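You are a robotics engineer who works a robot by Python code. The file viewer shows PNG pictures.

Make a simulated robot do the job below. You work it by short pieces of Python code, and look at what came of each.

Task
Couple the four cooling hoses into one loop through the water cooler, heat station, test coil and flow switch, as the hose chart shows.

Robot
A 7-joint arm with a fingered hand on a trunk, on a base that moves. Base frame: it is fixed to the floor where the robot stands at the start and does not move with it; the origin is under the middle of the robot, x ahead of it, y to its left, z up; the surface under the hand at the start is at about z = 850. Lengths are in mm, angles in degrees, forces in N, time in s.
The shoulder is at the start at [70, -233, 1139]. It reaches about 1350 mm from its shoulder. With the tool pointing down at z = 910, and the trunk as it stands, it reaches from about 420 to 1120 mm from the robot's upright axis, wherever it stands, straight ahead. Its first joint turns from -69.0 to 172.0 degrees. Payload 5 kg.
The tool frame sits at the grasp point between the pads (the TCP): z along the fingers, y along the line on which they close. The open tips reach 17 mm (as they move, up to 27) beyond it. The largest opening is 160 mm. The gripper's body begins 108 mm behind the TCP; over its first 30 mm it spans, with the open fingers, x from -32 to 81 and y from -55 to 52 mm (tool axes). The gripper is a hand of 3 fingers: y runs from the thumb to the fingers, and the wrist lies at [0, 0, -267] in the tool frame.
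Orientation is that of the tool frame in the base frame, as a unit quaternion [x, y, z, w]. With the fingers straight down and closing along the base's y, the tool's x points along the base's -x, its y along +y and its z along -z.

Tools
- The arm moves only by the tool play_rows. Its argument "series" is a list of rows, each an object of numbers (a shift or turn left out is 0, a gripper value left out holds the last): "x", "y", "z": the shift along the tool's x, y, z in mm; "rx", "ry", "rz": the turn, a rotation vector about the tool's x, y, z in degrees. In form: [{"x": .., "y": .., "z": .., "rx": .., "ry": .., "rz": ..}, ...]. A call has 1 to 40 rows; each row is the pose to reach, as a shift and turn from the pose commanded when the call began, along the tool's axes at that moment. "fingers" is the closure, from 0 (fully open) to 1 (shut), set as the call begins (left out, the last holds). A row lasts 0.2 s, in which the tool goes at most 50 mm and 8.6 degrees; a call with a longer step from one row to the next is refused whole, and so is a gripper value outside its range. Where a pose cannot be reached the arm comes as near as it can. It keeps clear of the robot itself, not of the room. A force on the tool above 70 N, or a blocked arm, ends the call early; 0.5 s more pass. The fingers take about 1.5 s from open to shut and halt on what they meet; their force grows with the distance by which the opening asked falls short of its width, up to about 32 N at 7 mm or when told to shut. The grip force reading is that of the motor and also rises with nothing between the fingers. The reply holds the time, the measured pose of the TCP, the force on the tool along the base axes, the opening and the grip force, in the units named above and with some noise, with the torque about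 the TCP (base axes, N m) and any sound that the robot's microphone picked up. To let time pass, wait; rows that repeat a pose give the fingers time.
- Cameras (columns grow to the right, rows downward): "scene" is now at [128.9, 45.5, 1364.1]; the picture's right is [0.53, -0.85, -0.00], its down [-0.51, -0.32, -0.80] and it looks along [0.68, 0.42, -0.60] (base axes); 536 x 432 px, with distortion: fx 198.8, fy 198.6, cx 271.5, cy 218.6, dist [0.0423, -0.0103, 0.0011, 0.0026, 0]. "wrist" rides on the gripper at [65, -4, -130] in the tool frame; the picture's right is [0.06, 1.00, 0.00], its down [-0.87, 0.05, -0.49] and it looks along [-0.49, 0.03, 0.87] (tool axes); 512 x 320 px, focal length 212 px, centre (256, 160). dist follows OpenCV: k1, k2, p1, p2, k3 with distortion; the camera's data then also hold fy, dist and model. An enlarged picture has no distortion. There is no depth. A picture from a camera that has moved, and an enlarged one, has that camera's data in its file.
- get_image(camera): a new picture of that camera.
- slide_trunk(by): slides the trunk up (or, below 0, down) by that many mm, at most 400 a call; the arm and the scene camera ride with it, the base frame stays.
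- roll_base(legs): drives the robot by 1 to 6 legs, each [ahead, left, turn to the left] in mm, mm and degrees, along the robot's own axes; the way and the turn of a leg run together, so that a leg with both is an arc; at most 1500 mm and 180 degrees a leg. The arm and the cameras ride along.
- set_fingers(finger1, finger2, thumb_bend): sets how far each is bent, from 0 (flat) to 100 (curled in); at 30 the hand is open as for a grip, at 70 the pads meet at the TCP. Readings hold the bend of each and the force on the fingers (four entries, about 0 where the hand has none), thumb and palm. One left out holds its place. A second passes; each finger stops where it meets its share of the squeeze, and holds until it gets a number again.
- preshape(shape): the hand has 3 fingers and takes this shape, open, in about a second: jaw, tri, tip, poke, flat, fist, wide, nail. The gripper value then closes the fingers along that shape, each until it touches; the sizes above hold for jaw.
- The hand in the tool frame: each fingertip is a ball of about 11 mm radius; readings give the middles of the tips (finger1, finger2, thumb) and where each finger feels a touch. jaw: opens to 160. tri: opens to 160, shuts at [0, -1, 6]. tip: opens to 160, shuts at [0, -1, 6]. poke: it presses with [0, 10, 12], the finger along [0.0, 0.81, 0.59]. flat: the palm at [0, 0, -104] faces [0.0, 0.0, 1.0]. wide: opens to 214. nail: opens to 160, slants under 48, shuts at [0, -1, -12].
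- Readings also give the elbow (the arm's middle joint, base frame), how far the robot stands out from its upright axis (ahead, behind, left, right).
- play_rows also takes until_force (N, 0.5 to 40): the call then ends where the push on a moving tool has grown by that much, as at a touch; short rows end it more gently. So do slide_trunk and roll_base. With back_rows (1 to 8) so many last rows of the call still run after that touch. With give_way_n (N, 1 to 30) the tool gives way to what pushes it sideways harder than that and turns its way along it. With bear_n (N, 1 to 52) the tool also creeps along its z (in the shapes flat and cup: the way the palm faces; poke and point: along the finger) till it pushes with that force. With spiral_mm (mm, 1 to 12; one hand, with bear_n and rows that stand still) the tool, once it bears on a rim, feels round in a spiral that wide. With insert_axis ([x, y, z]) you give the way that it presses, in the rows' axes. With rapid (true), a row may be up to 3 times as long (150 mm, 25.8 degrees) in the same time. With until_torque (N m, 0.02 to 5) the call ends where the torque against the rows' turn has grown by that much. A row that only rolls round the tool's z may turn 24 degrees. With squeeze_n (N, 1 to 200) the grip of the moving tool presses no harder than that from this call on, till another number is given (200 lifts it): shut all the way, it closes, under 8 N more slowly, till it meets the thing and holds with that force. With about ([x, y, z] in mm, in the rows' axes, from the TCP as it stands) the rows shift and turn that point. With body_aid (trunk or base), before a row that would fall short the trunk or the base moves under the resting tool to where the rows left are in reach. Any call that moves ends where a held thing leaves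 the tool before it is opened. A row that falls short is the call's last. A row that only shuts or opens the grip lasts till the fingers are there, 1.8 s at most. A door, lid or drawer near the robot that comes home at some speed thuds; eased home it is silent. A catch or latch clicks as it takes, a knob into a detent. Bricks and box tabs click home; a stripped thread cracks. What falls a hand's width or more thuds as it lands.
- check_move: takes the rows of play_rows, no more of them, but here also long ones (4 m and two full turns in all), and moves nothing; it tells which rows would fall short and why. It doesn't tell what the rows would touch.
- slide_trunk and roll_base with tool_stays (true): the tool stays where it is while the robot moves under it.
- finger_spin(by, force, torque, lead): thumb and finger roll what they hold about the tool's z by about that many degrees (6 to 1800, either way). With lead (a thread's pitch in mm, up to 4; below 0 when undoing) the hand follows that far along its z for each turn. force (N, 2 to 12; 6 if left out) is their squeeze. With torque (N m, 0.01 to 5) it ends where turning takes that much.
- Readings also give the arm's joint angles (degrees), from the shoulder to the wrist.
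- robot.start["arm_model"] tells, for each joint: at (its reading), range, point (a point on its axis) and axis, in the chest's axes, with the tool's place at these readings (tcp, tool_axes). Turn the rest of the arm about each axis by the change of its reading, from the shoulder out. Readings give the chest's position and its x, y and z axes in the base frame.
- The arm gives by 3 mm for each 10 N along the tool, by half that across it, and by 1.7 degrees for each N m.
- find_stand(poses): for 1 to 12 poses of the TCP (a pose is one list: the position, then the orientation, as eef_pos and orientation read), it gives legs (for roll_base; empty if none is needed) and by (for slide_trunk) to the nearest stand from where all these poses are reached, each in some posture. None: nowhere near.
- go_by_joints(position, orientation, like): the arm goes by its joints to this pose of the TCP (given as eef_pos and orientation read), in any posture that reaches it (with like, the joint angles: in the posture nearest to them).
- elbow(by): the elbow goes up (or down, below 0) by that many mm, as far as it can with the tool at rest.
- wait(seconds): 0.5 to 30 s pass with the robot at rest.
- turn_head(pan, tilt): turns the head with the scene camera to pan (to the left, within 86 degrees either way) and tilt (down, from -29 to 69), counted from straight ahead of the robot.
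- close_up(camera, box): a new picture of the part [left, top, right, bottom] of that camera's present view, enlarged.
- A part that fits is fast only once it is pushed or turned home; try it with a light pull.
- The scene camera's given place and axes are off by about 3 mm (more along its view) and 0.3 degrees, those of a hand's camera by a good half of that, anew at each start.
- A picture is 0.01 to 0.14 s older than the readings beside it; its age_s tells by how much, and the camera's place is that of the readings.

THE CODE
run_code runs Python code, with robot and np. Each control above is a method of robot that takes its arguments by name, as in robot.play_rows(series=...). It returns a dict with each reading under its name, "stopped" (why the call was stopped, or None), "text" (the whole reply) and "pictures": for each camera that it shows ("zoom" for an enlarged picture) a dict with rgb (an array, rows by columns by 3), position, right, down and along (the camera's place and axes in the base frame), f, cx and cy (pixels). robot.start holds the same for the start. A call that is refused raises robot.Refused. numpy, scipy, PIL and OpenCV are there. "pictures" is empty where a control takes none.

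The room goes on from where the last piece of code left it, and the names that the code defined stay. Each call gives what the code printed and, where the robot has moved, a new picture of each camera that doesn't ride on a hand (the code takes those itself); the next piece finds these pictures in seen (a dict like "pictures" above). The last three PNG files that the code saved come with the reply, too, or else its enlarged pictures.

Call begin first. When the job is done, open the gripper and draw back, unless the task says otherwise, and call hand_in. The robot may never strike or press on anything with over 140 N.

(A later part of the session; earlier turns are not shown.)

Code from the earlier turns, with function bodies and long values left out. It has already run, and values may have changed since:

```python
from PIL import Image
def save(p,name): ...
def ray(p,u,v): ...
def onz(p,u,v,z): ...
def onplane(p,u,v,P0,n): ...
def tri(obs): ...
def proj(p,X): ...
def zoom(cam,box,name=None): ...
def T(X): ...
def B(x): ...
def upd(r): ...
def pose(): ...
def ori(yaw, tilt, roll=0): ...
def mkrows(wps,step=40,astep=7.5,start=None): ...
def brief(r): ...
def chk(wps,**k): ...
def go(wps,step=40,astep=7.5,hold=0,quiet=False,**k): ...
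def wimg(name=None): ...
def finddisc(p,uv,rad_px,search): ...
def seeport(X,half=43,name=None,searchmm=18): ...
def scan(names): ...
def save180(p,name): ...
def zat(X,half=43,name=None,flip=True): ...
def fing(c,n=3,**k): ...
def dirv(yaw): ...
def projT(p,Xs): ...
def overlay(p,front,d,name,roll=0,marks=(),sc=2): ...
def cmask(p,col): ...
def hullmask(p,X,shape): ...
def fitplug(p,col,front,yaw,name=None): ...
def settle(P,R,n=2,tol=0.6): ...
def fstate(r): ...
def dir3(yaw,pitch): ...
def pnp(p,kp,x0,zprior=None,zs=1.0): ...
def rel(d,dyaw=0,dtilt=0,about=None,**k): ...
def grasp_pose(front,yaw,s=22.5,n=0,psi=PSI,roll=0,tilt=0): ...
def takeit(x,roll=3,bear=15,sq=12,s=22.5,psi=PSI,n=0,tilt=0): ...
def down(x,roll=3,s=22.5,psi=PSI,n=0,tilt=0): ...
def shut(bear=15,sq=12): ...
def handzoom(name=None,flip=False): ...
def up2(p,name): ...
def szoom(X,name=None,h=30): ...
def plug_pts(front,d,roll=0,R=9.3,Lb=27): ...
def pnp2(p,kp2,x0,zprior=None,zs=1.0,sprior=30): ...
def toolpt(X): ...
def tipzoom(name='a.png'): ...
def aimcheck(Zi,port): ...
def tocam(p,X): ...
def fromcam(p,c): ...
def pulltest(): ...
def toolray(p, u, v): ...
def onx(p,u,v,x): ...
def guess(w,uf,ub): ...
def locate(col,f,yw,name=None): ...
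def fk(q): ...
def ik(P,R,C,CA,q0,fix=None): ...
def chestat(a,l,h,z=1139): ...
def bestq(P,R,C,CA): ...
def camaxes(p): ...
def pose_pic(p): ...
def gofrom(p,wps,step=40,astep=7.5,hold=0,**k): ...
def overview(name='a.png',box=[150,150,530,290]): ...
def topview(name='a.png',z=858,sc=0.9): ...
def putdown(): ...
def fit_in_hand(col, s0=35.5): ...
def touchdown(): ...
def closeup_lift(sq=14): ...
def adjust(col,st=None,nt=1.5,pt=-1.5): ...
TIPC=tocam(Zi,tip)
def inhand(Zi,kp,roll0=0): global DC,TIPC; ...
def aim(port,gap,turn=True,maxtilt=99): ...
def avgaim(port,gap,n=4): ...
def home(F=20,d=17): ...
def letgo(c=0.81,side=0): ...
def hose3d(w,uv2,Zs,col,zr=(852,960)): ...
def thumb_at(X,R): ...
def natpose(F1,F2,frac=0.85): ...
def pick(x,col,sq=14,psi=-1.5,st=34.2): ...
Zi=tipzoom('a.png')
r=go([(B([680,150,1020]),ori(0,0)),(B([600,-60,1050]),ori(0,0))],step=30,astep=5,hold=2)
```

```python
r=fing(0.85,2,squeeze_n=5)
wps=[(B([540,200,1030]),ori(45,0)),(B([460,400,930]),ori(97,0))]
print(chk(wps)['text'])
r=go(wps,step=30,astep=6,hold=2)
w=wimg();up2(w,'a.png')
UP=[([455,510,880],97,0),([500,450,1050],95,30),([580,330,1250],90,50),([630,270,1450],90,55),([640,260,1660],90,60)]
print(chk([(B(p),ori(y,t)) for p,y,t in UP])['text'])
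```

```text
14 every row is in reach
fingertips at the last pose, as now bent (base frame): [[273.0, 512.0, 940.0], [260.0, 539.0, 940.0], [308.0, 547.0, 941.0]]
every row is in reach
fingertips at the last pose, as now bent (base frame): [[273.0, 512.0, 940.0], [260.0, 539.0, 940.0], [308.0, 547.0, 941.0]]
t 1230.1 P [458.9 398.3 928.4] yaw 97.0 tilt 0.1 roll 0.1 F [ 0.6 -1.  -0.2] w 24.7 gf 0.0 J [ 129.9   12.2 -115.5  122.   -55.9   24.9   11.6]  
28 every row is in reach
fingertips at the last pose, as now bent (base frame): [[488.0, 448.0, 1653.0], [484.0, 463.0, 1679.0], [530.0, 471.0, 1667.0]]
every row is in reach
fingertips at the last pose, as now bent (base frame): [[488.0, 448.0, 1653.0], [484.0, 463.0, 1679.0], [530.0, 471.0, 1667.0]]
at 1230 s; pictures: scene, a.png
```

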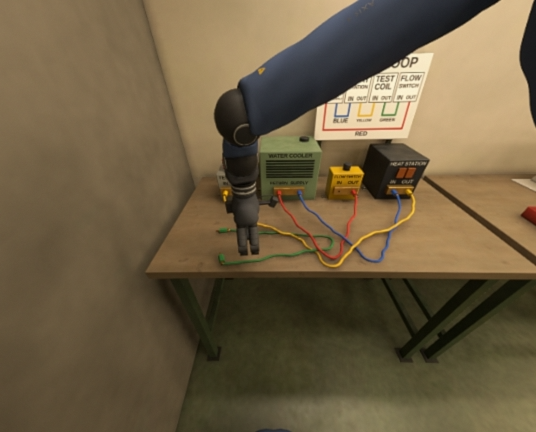

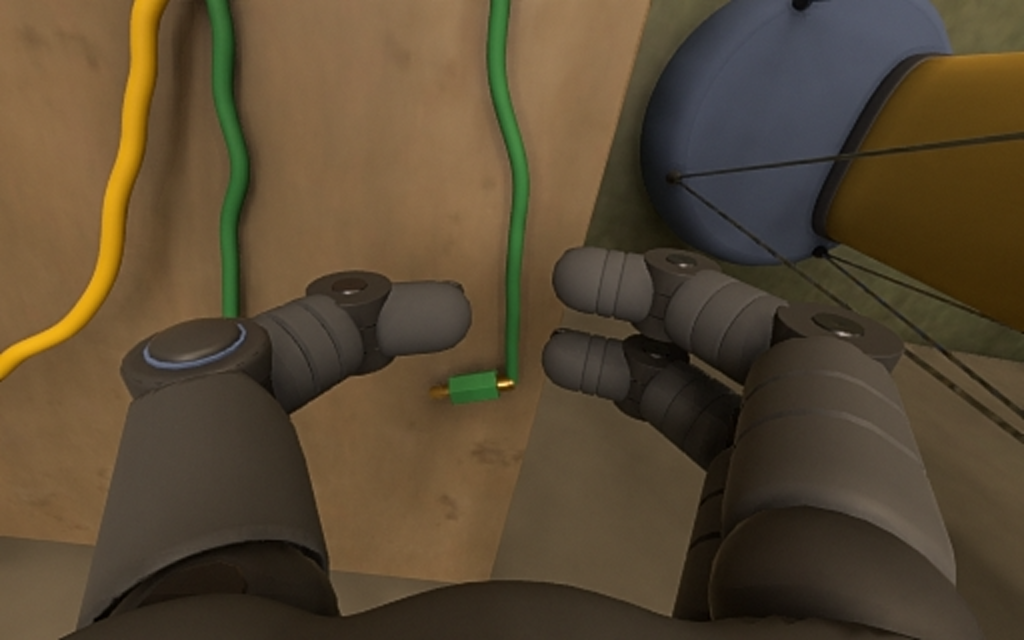

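```python
pts=[T(onz(w,u/2,v/2,856.5)) for u,v in [(512,380),(513,320),(514,270),(517,230),(520,190)]]
for q in pts: print(q)
G=pts[2].copy();G[2]=0;yw=np.degrees(np.arctan2(*(pts[1]-pts[3])[1::-1]));print(yw)
p=wimg()
r=gofrom(p,[(B(G+[0,0,880]),ori(yw,0,0.5)),(B(G+[0,0,857]),ori(yw,0,0.5))],step=8,hold=2,until_force=3)
ims=[handzoom()['rgb']]
Image.fromarray(np.hstack(ims)).save('a.png')
```

```text
[441.  486.  856.5]
[448.  445.4 856.5]
[453.  416.1 856.5]
[455.5 395.1 856.5]
[457.8 376.  856.5]
98.46443720463608
t 1233.7 P [454.7 417.6 857.3] yaw 98.5 tilt -0.3 roll 0.3 F [-0.5 -0.8  0.9] w 24.7 gf 0.1 J [ 124.3    8.4 -117.7  121.4  -54.5   18.7   11.9]
at 1234 s; pictures: scene, a.png
```

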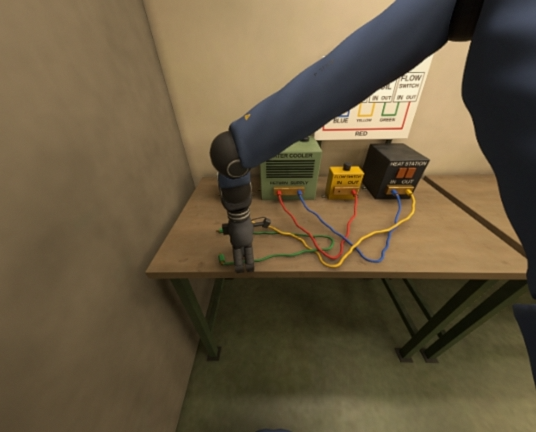

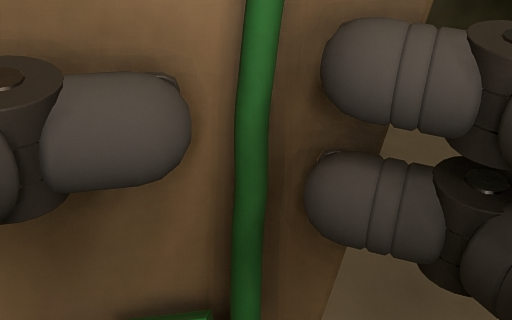

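```python
touchdown()
r=closeup_lift(12)
```

```text
t 1236.0 P [456.6 416.6 847.3] yaw 98.5 tilt -0.3 roll 0.3 F [1.  2.2 6.7] w 24.5 gf 0.0 J [ 123.5    8.2 -118.   121.3  -54.4   17.7   11.8]  
   > touch: [[13.6, 16.8, -0.8], [-17.5, 18.0, -2.7], [-0.3, -24.1, -1.8]]
tips [[15.2, 7.3, -11.7], [-15.8, 9.7, -11.0], [0.1, -15.8, -12.2]] ff [1.6, 2.1, 0.0, 0.0, 1.5, 0.0] touch [[15.6, 6.7, 0.1], [-15.2, 9.2, -0.6], [-0.1, -15.9, 0.0]] w 0.9 gf 4.9
t 1241.2 P [455.4 416.8 857.5] yaw 98.5 tilt -0.3 roll 0.3 F [-0.5 -0.  -0.1] w 0.4 gf 5.2 J [ 124.1    8.6 -117.4  121.3  -54.9   18.6   11.8]  
tips [[15.2, 7.3, -11.7], [-15.8, 9.7, -11.0], [0.1, -15.8, -12.2]] ff [0.0, 0.0, 0.0, 0.0, 0.0, 0.1] touch None w 0.4 gf 5.2
tips [[15.2, 7.3, -11.7], [-14.3, 8.9, -10.5], [-0.2, -14.7, -12.1]] ff [0.0, 0.0, 0.0, 0.0, 0.0, 0.1] touch None w 0.4 gf 12.8
at 1244 s; pictures: scene, a.png
```

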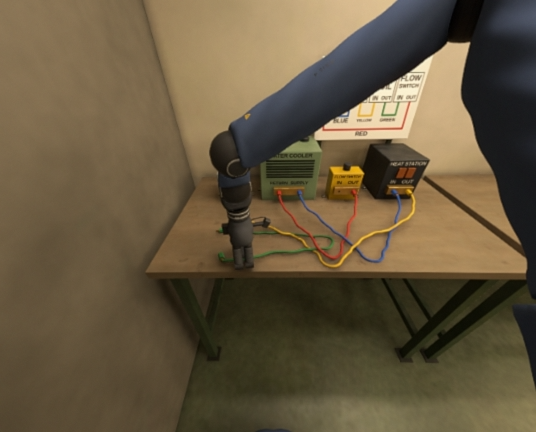

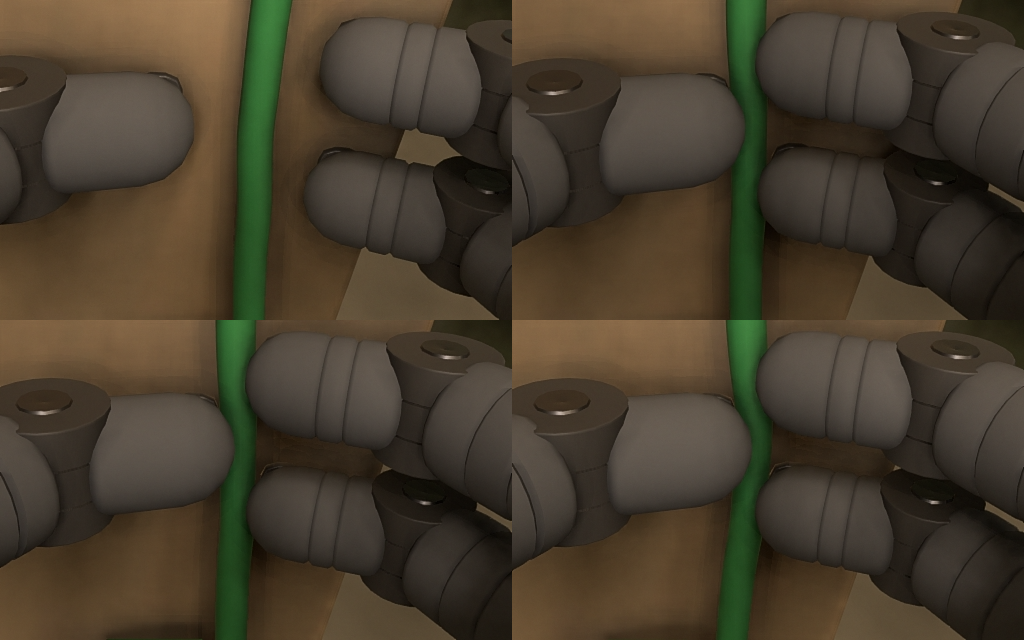

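```python
r=go([(B([465,440,885]),ori(97,0)),(B([485,520,900]),ori(93,3))],step=5,astep=2,hold=1,until_force=3)
topview('b.png');szoom(np.array([540,260,860]),'a.png',70)
```

```text
t 1249.9 P [485.6 518.8 900.6] yaw 93.1 tilt 3.0 roll 0.0 F [-0.1  0.1 -0.3] w 0.4 gf 12.6 J [ 124.     2.7 -112.7  111.   -55.2   23.5   16.6]
at 1252 s; pictures: scene, b.png, a.png
```

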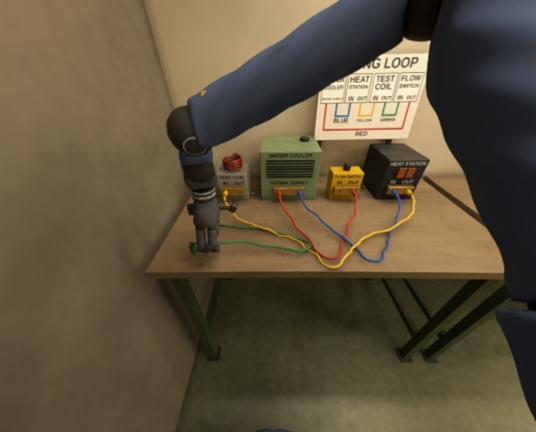

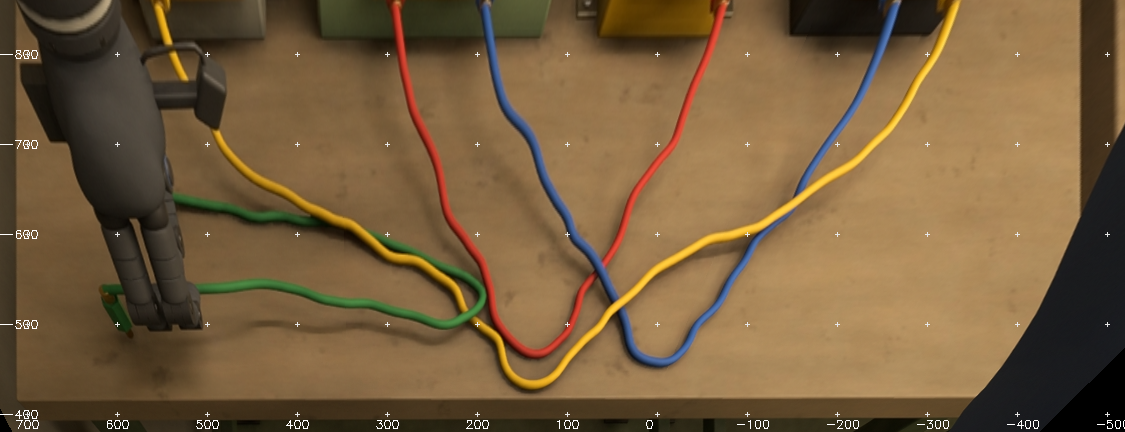

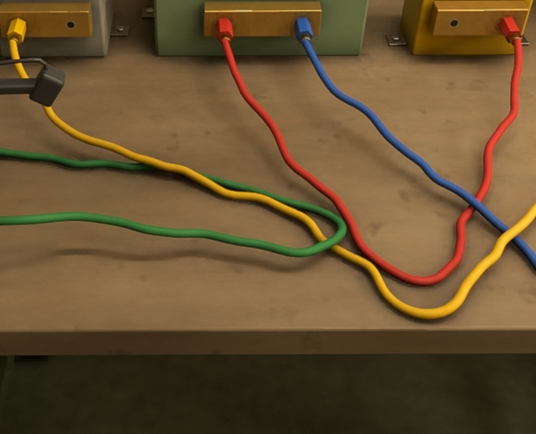

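```python
UP=[([510,490,1020],92,25),([550,385,1160],90,45),([600,290,1260],88,55)]
r=go([(B(p),ori(y,t)) for p,y,t in UP],step=13,astep=2.5,hold=1)
szoom(np.array([600,330,930]),'a.png',120)
```

```text
t 1259.9 P [ 596.8  289.6 1260.2] yaw 87.9 tilt 55.2 roll 0.0 F [ 0.5 -0.9 -0.9] w 0.4 gf 11.9 J [125.8  51.5 -99.4 109.7 -35.8  42.    6. ]
at 1260 s; pictures: scene, a.png
```

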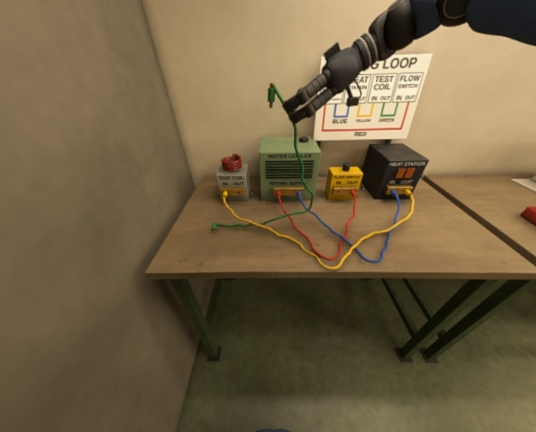

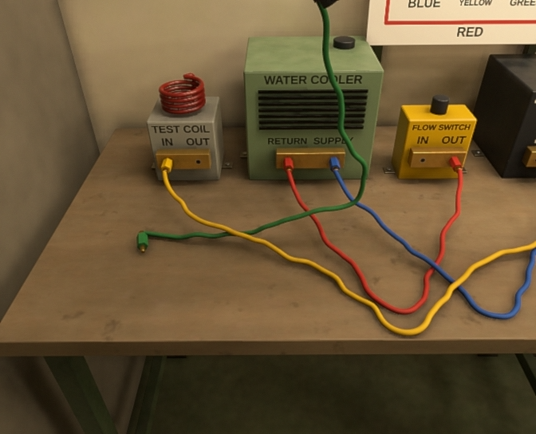

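```python
r=go([(B([720,240,1260]),ori(85,55)),(B([740,120,1260]),ori(85,55))],step=8,astep=2.5,hold=1)
szoom(np.array([640,330,930]),'a.png',110);topview('b.png')
```

```text
t 1269.0 P [ 740.8  118.8 1260.5] yaw 85.0 tilt 55.1 roll -0.3 F [ 0.9  1.3 -0.3] w 0.4 gf 12.1 J [ 129.2   50.7 -112.1   86.8  -41.7   57.7  -13.5]
at 1270 s; pictures: scene, a.png, b.png
```

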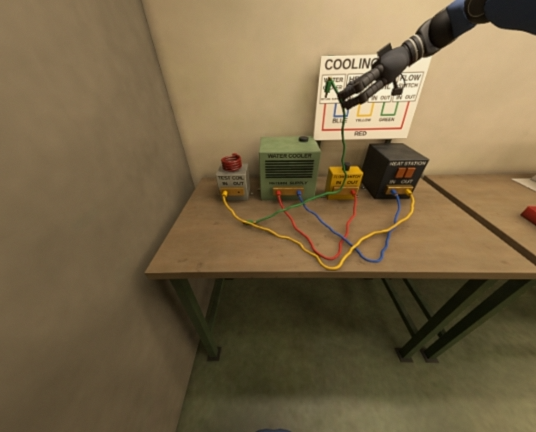

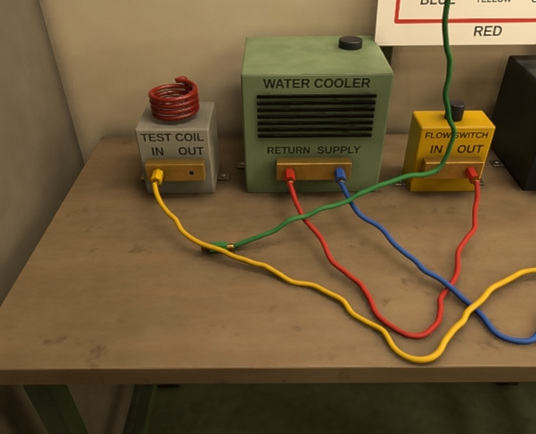

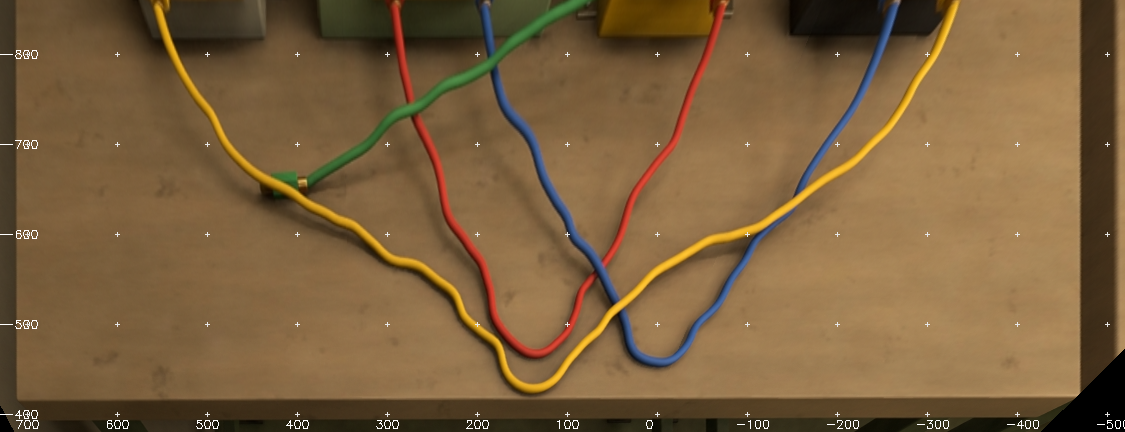

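```python
r=go([(B([750,65,1262]),ori(85,55))],step=6,astep=2.5,hold=1)
szoom(np.array([660,330,900]),'b.png',70)
wps=[(B([740,130,1400]),ori(85,58)),(B([720,230,1500]),ori(85,60))]
print(chk(wps+[(B([690,300,1620]),ori(85,62))])['text'])
r=go(wps,step=10,astep=2.5,hold=1)
szoom(np.array([660,330,1000]),'a.png',130)
```

```text
t 1272.5 P [ 749.8   64.5 1259.8] yaw 84.9 tilt 55.0 roll 0.3 F [-0.1  0.6  0.3] w 0.4 gf 12.0 J [ 130.9   51.2 -115.9   82.3  -44.5   62.7  -19. ]  
12 every row is in reach
fingertips at the last pose, as now bent (base frame): [[533.0, 511.0, 1612.0], [529.0, 524.0, 1639.0], [553.0, 522.0, 1627.0]]
every row is in reach
fingertips at the last pose, as now bent (base frame): [[533.0, 511.0, 1612.0], [529.0, 524.0, 1639.0], [553.0, 522.0, 1627.0]]
t 1279.3 P [ 719.4  232.1 1502.1] yaw 85.0 tilt 60.0 roll -0.0 F [ 0.2  0.7 -1.5] w 0.4 gf 12.0 J [134.5  39.1 -99.9  74.3 -46.2  63.1  -2. ]
at 1280 s; pictures: scene, b.png, a.png
```

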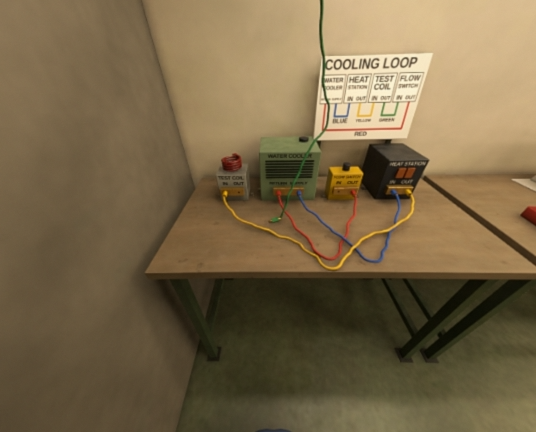

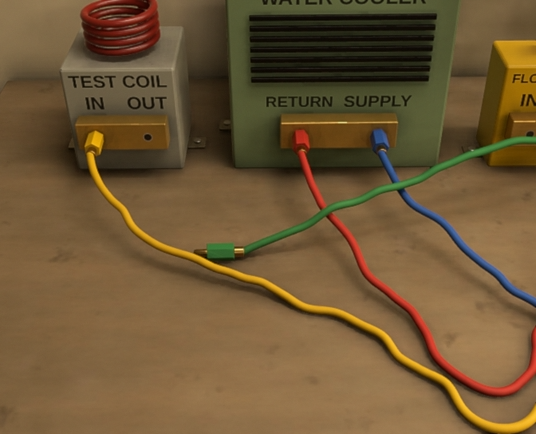

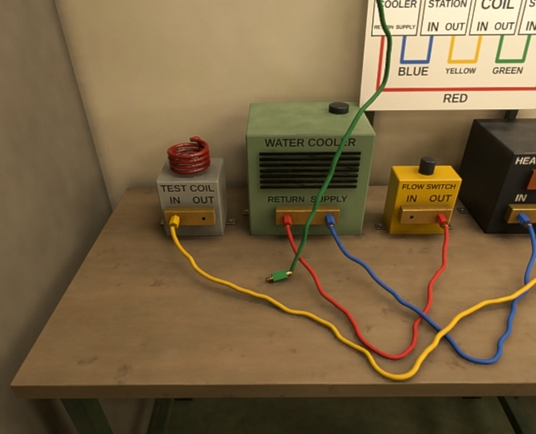

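```python
wps=[(B([690,300,1600]),ori(85,62)),(B([680,310,1665]),ori(85,62))]
r=go(wps,step=8,astep=2.5,hold=3)
szoom(np.array([660,330,1000]),'b.png',130)
wps=[(B([590,560,1665]),ori(90,62))]
print(chk(wps)['text'])
```

```text
t 1286.4 P [ 681.8  309.4 1663.6] yaw 85.0 tilt 61.7 roll -0.1 F [ 0.1  0.7 -1.4] w 0.4 gf 12.3 J [141.7  27.7 -98.6  59.6 -49.1  69.8   2.6]  
7 every row is in reach
fingertips at the last pose, as now bent (base frame): [[348.0, 717.0, 1657.0], [343.0, 729.0, 1684.0], [367.0, 729.0, 1672.0]]
every row is in reach
fingertips at the last pose, as now bent (base frame): [[348.0, 717.0, 1657.0], [343.0, 729.0, 1684.0], [367.0, 729.0, 1672.0]]
at 1287 s; pictures: scene, b.png
```

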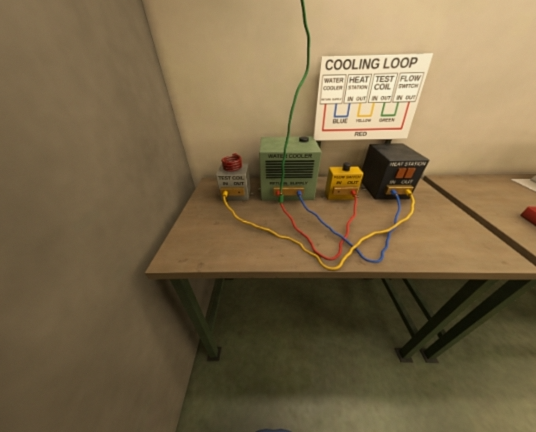

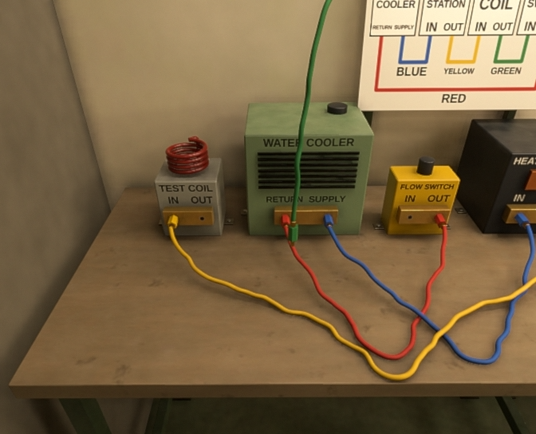

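```python
r=go([(B([590,575,1665]),ori(90,62))],step=9,astep=2.5,hold=6)
r=go([(B([590,575,1590]),ori(90,62))],step=8,astep=2.5,hold=3)
szoom(np.array([600,430,950]),'b.png',130)
r=go([(B([590,500,1530]),ori(90,60)),(B([590,400,1420]),ori(90,58))],step=8,astep=2.5,hold=2)
szoom(np.array([600,430,950]),'a.png',130)
```

```text
t 1298.1 P [ 589.   575.6 1665.6] yaw 89.6 tilt 62.3 roll 0.2 F [ 0.3  0.1 -2. ] w 0.4 gf 12.0 J [137.4  15.1 -83.1  64.9 -44.7  54.1  16.7]  
t 1301.1 P [ 590.2  575.2 1590.7] yaw 89.9 tilt 61.9 roll -0.3 F [ 0.2  0.2 -1.3] w 0.4 gf 12.3 J [132.2  19.2 -81.3  75.8 -42.4  47.   17.7]  
t 1308.7 P [ 590.5  400.9 1418.9] yaw 90.4 tilt 58.2 roll 0.2 F [-0.6 -0.3 -0.8] w 0.4 gf 12.1 J [125.1  38.8 -84.3  97.4 -42.5  45.2  12.1]
at 1309 s; pictures: scene, b.png, a.png
```

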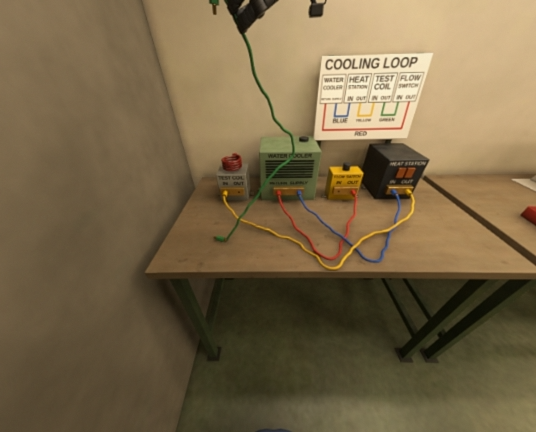

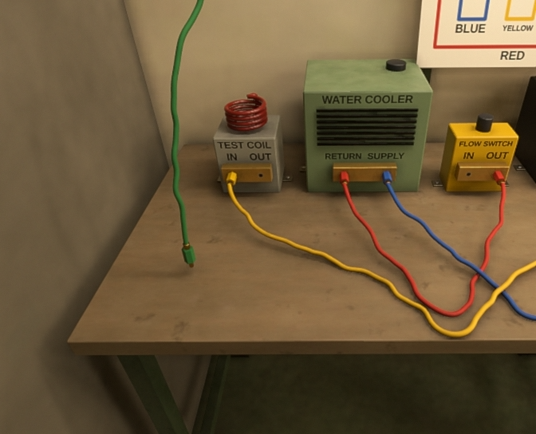

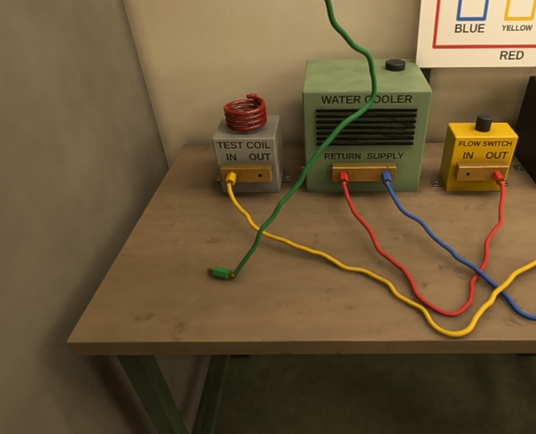

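```python
r=go([(B([590,320,1300]),ori(90,55)),(B([580,270,1190]),ori(90,52))],step=8,astep=2.5,hold=2)
szoom(np.array([600,380,950]),'a.png',130);topview('b.png')
```

```text
t 1317.8 P [ 580.   268.1 1191.1] yaw 89.9 tilt 52.0 roll 0.1 F [ 0.4 -0.1 -0.6] w 0.4 gf 11.9 J [118.8  54.1 -94.1 113.1 -43.3  40.   -1.1]
at 1318 s; pictures: scene, a.png, b.png
```

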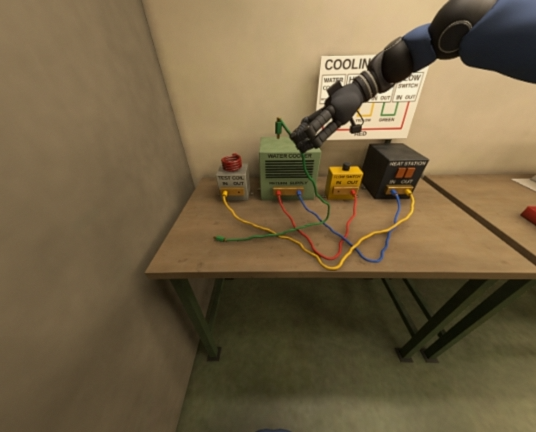

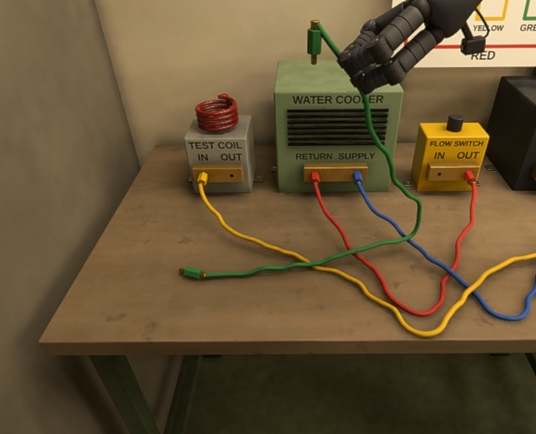

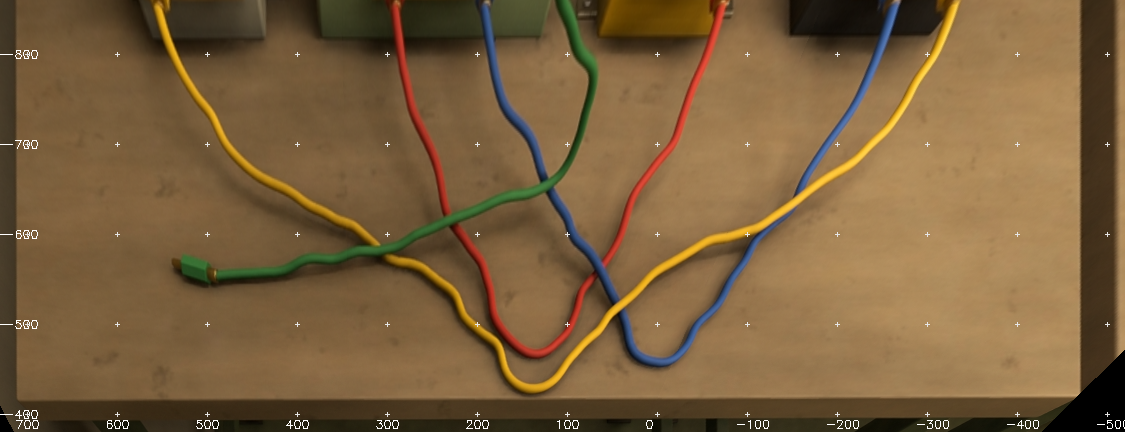

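```python
r=go([(B([530,360,1110]),ori(95,40)),(B([492,440,1010]),ori(98,20)),(B([480,475,935]),ori(98,3))],step=9,astep=2.5,hold=3)
szoom(np.array([560,380,900]),'a.png',120);topview('b.png');w=wimg();up2(w,'c.png')
```

```text
Traceback (most recent call last):
  File "code191", line 1, in <module>
    r=go([(B([530,360,1110]),ori(95,40)),(B([492,440,1010]),ori(98,20)),(B([480,475,935]),ori(98,3))],step=9,astep=2.5,hold=3)
  File "code7", line 42, in go
    assert len(rows)<=40,len(rows)
           ^^^^^^^^^^^^^
AssertionError: 43
at 1318 s; pictures: none, as the robot has not moved
```

```python
r=go([(B([530,360,1110]),ori(95,40)),(B([492,440,1010]),ori(98,20)),(B([480,475,935]),ori(98,3))],step=11,astep=2.5,hold=3)
szoom(np.array([560,380,900]),'a.png',120);topview('b.png');w=wimg();up2(w,'c.png')
```

```text
t 1325.7 P [483.9 474.3 933.9] yaw 98.3 tilt 2.7 roll -0.3 F [ 1.2  0.3 -0.5] w 0.4 gf 12.2 J [ 121.8    9.  -106.5  113.9  -64.1   23.4    8.3]
at 1326 s; pictures: scene, a.png, b.png, c.png
```

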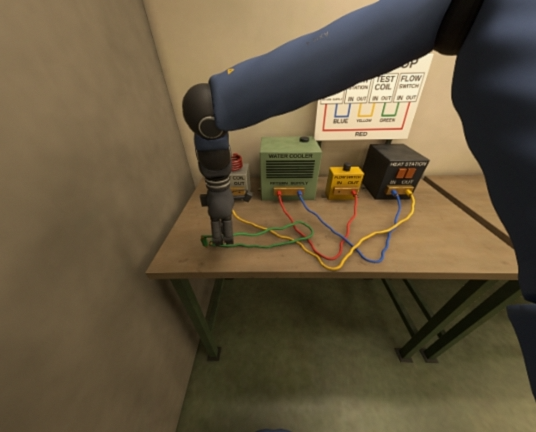

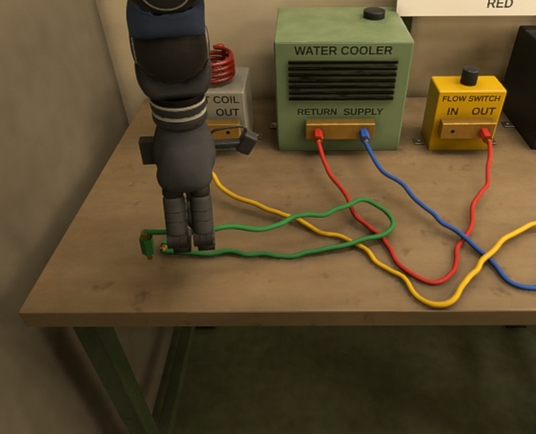

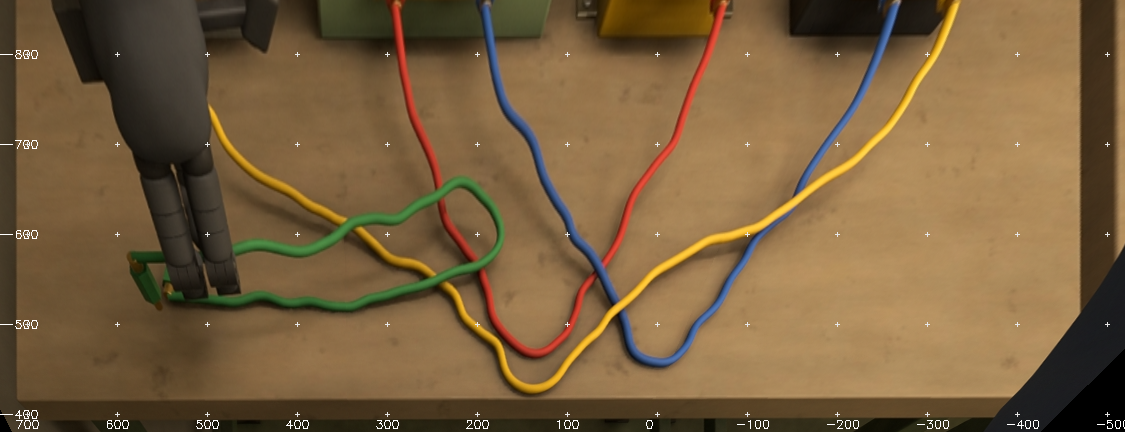

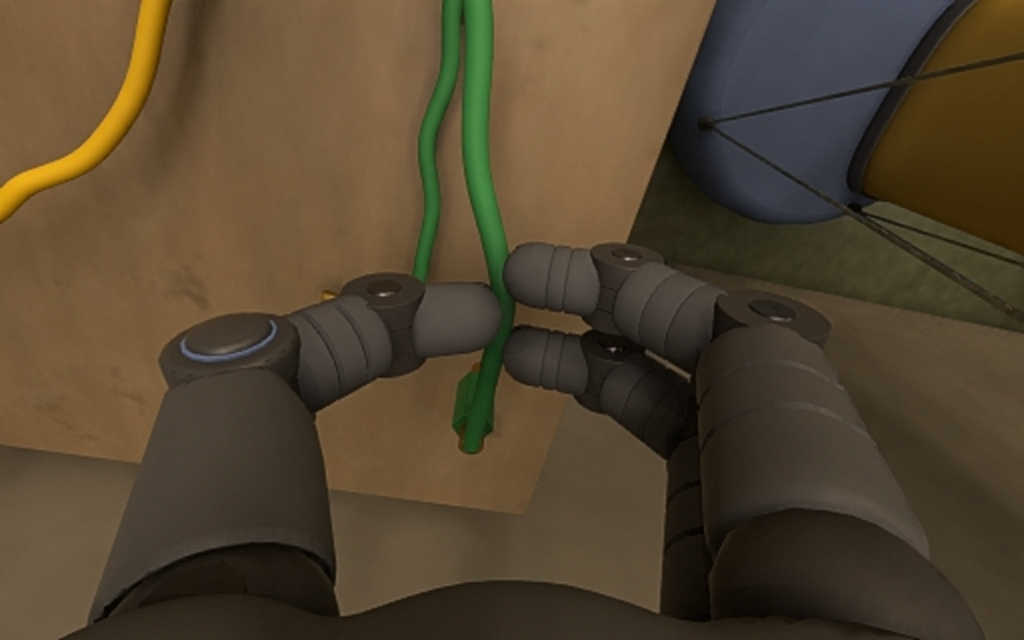

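```python
r=go([(B([560,490,945]),ori(92,3)),(B([612,492,935]),ori(88,0))],step=6,astep=2.5,hold=3)
szoom(np.array([580,380,900]),'a.png',120);topview('b.png');w=wimg();up2(w,'c.png')
```

```text
t 1331.3 P [610.7 491.6 934.1] yaw 87.8 tilt 0.0 roll 0.0 F [-1.1 -0.4 -0.5] w 0.4 gf 12.1 J [ 120.7    3.4 -112.3   94.9  -67.2   28.5    3.5]
at 1332 s; pictures: scene, a.png, b.png, c.png
```

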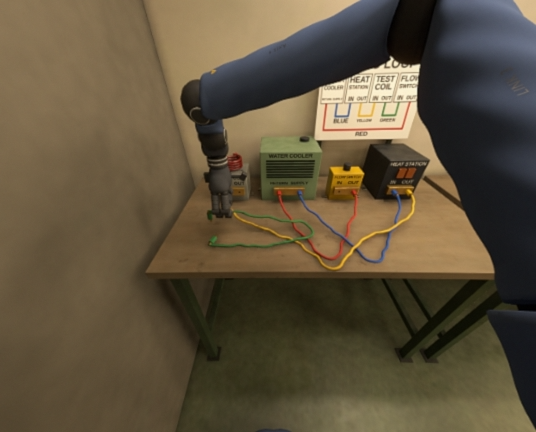

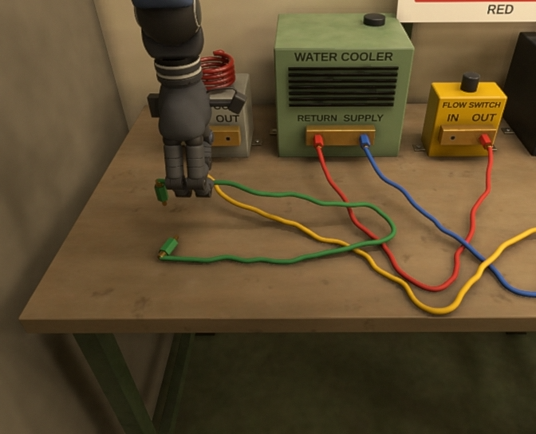

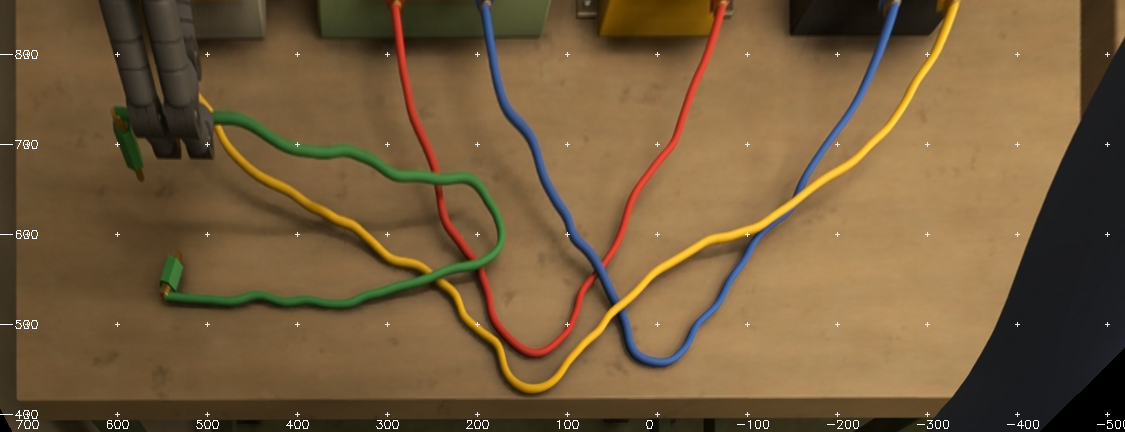

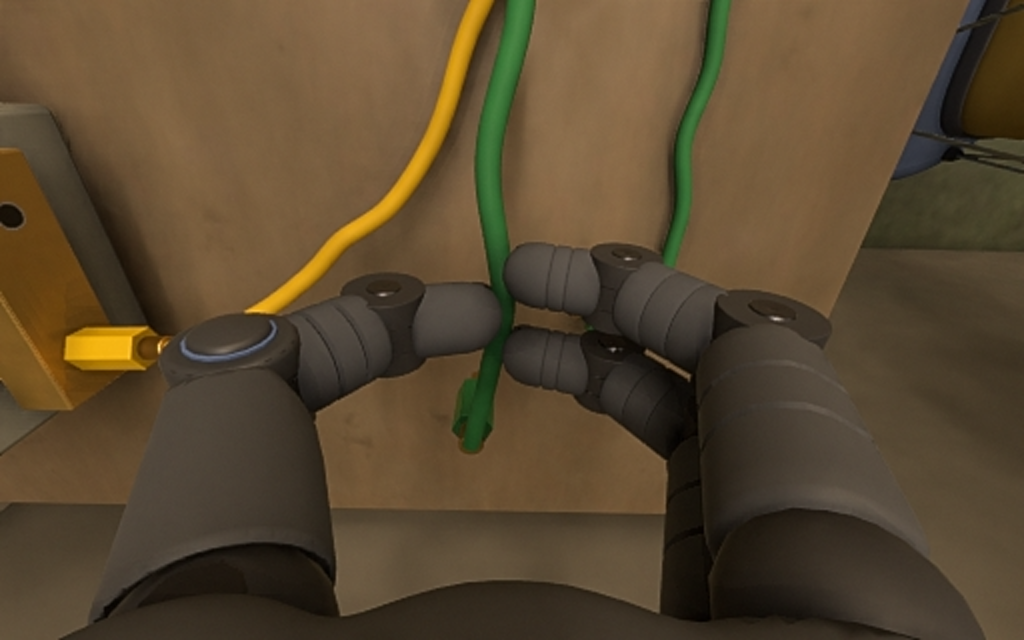

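```python
G=np.array([598,512,0.]);d=dirv(88)
r=go([(B(G+[0,0,950]),ori(92,-22)),(B(G+[0,0,924]),ori(92,-22))],step=5,astep=3,hold=3,until_force=3)
w=wimg();up2(w,'b.png')
wps=[(B(G-d*b+[0,0,z]),ori(92,-22)) for b,z in [(15,919),(30,912),(45,901),(56,888),(60,882)]]
r=go(wps,step=4,hold=2,until_force=3)
w=wimg();up2(w,'a.png');topview('c.png')
```

```text
t 1336.5 P [598.6 512.4 924.2] yaw 91.8 tilt -22.1 roll 0.3 F [-0.3  0.9 -0.4] w 0.4 gf 11.8 J [ 128.6  -17.7 -126.9   84.3  -72.    43.    -4.3]  
t 1341.5 P [594.5 451.1 882.4] yaw 91.7 tilt -21.9 roll -0.2 F [ 0.4  0.  -0.7] w 0.4 gf 12.1 J [ 126.3  -12.1 -127.8   92.4  -69.    36.1   -0.2]
at 1342 s; pictures: scene, b.png, a.png, c.png
```

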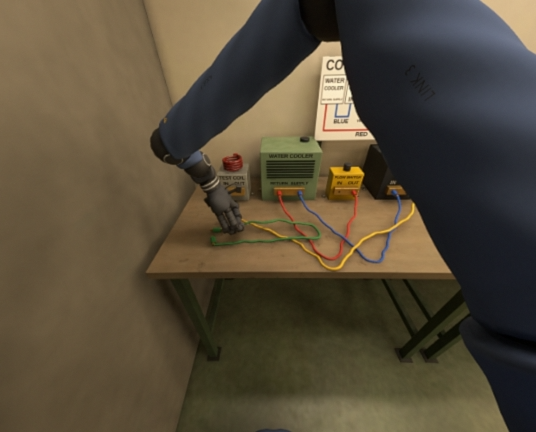

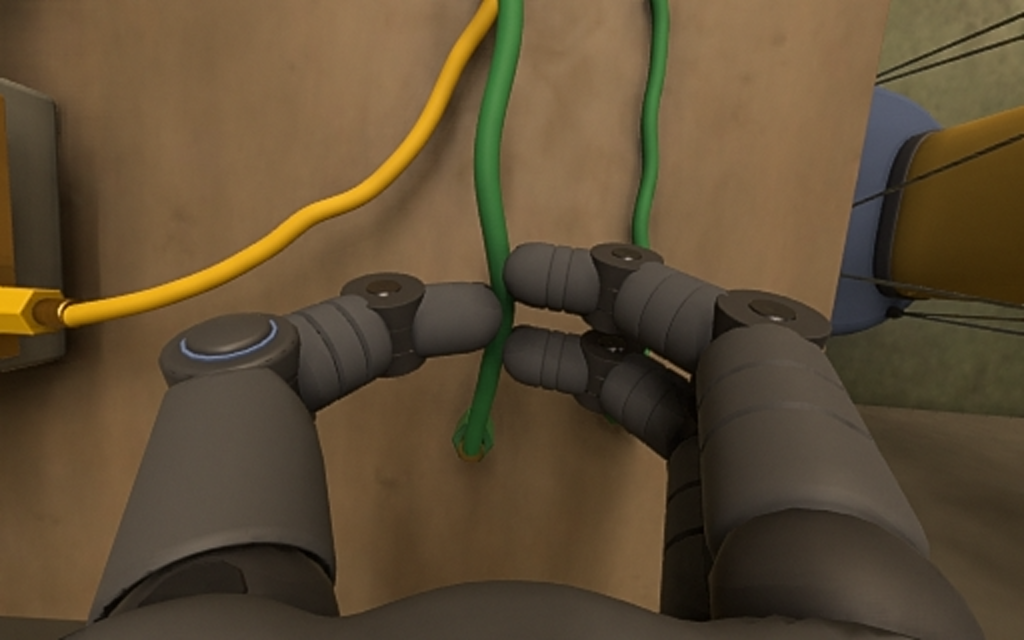

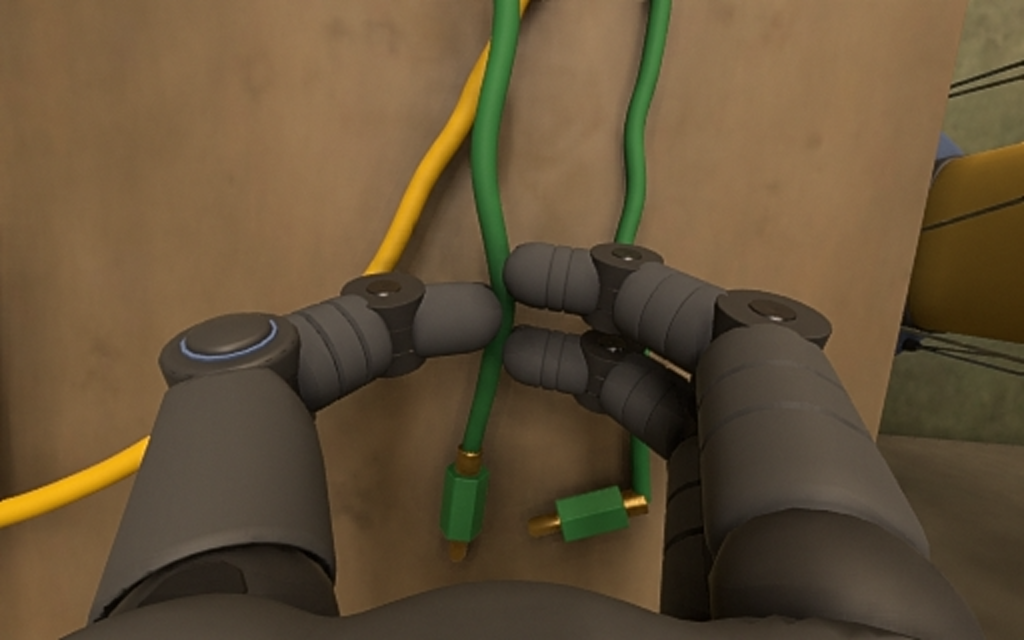

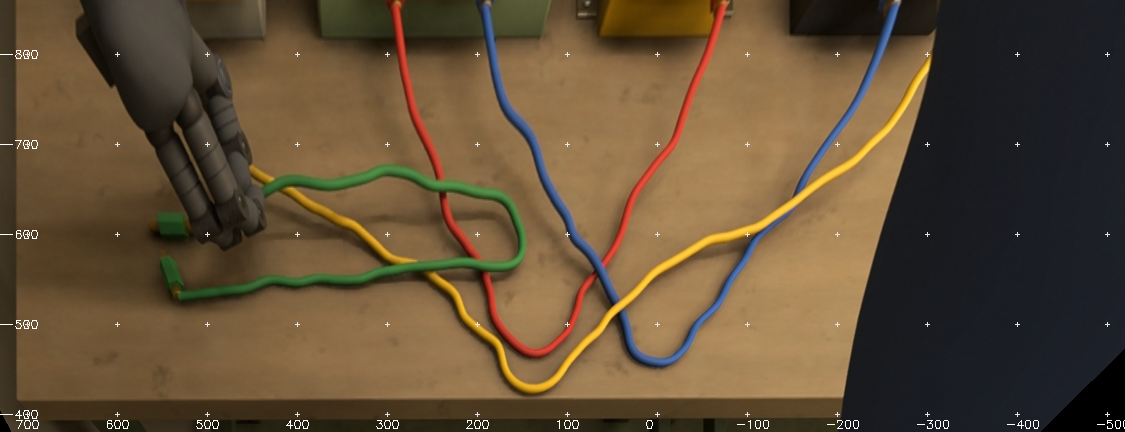

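```python
r=rel([0,0,-5],step=1.5,until_force=2.5)
r=fing(0.81,6,squeeze_n=5)
r=rel([0,0,55],step=10)
r=go([(B([570,500,945]),ori(90,0))],step=12,astep=4,hold=2)
w=wimg();up2(w,'a.png');topview('c.png')
```

```text
t 1342.7 P [595.8 451.  876.2] yaw 91.7 tilt -21.9 roll -0.2 F [-0.2 -0.2  0.3] w 0.4 gf 11.3 J [ 125.9  -12.3 -127.9   92.1  -68.9   35.9   -0.2]  
t 1346.6 P [595.4 449.6 932. ] yaw 91.7 tilt -21.9 roll -0.2 F [0.2 1.2 0.4] w 29.1 gf 0.1 J [ 129.7  -11.5 -126.4   91.8  -71.3   39.3   -2.9]  
t 1349.0 P [568.9 501.  946.2] yaw 90.2 tilt 0.0 roll 0.0 F [0.1 0.1 0.3] w 29.1 gf 0.0 J [ 126.3    2.  -115.6  100.4  -59.9   31.2    8.4]
at 1349 s; pictures: scene, a.png, c.png
```

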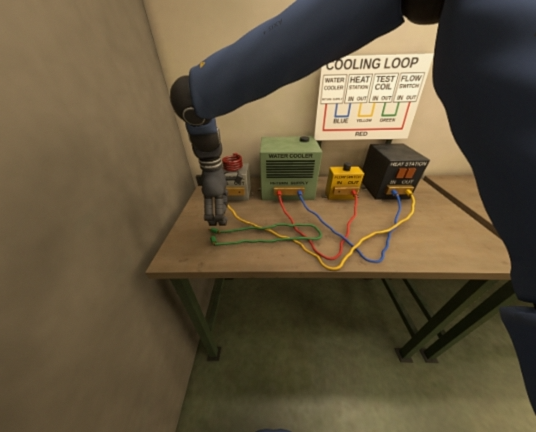

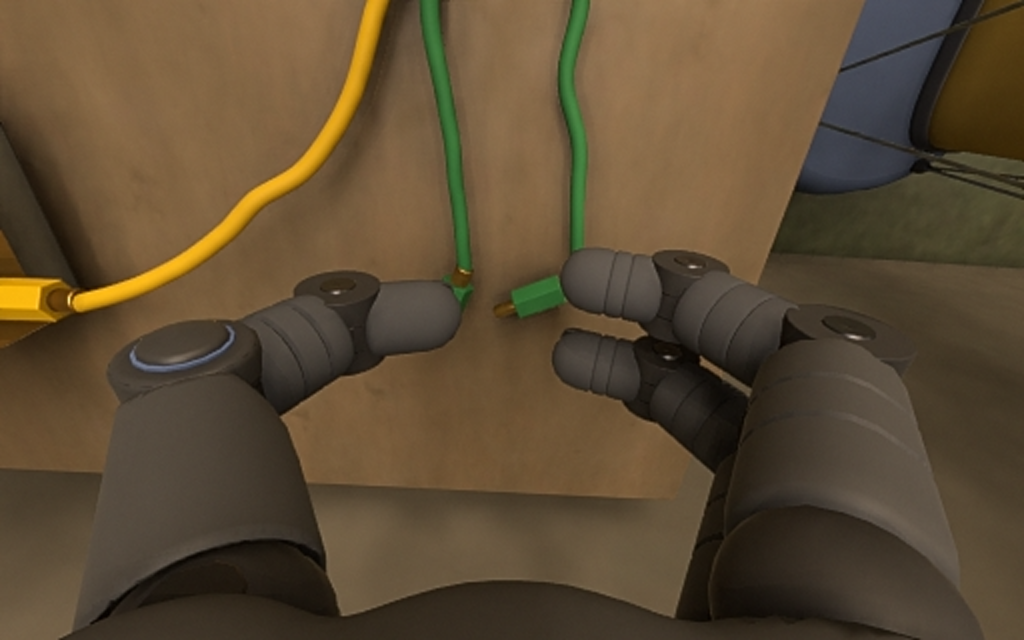

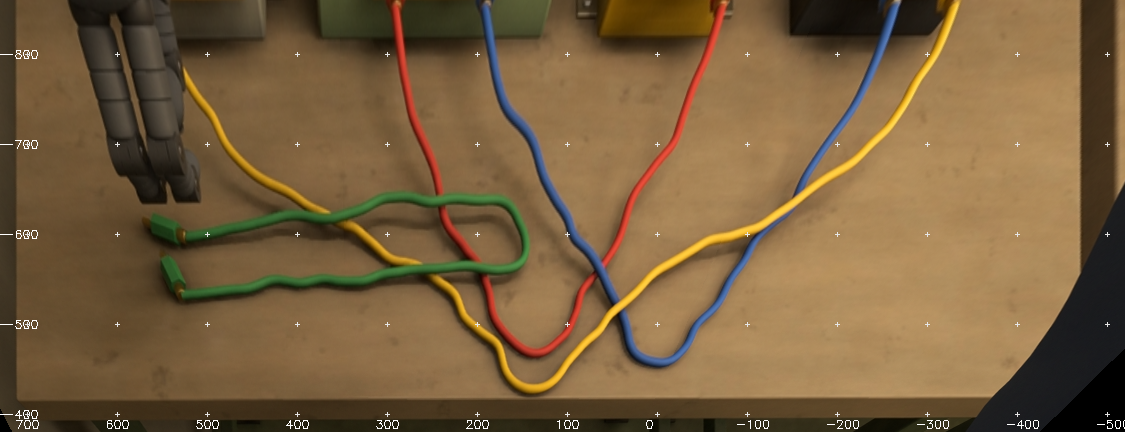

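```python
r=fing(0.81,2,squeeze_n=5)
r=go([(B([540,528,928]),ori(22,0))],step=12,astep=5,hold=2)
w=wimg();up2(w,'a.png')
x=locate('green',(568,543),22,'b.png')
```

```text
t 1352.8 P [539.1 529.1 927. ] yaw 22.3 tilt -0.2 roll 0.1 F [ 0.6 -0.  -0.1] w 29.1 gf 0.1 J [ 119.2    1.7 -106.8  100.7  -68.9   25.7   77.2]  
green [565.1 545.2  25.1]
at 1353 s; pictures: scene, a.png, b.png
```

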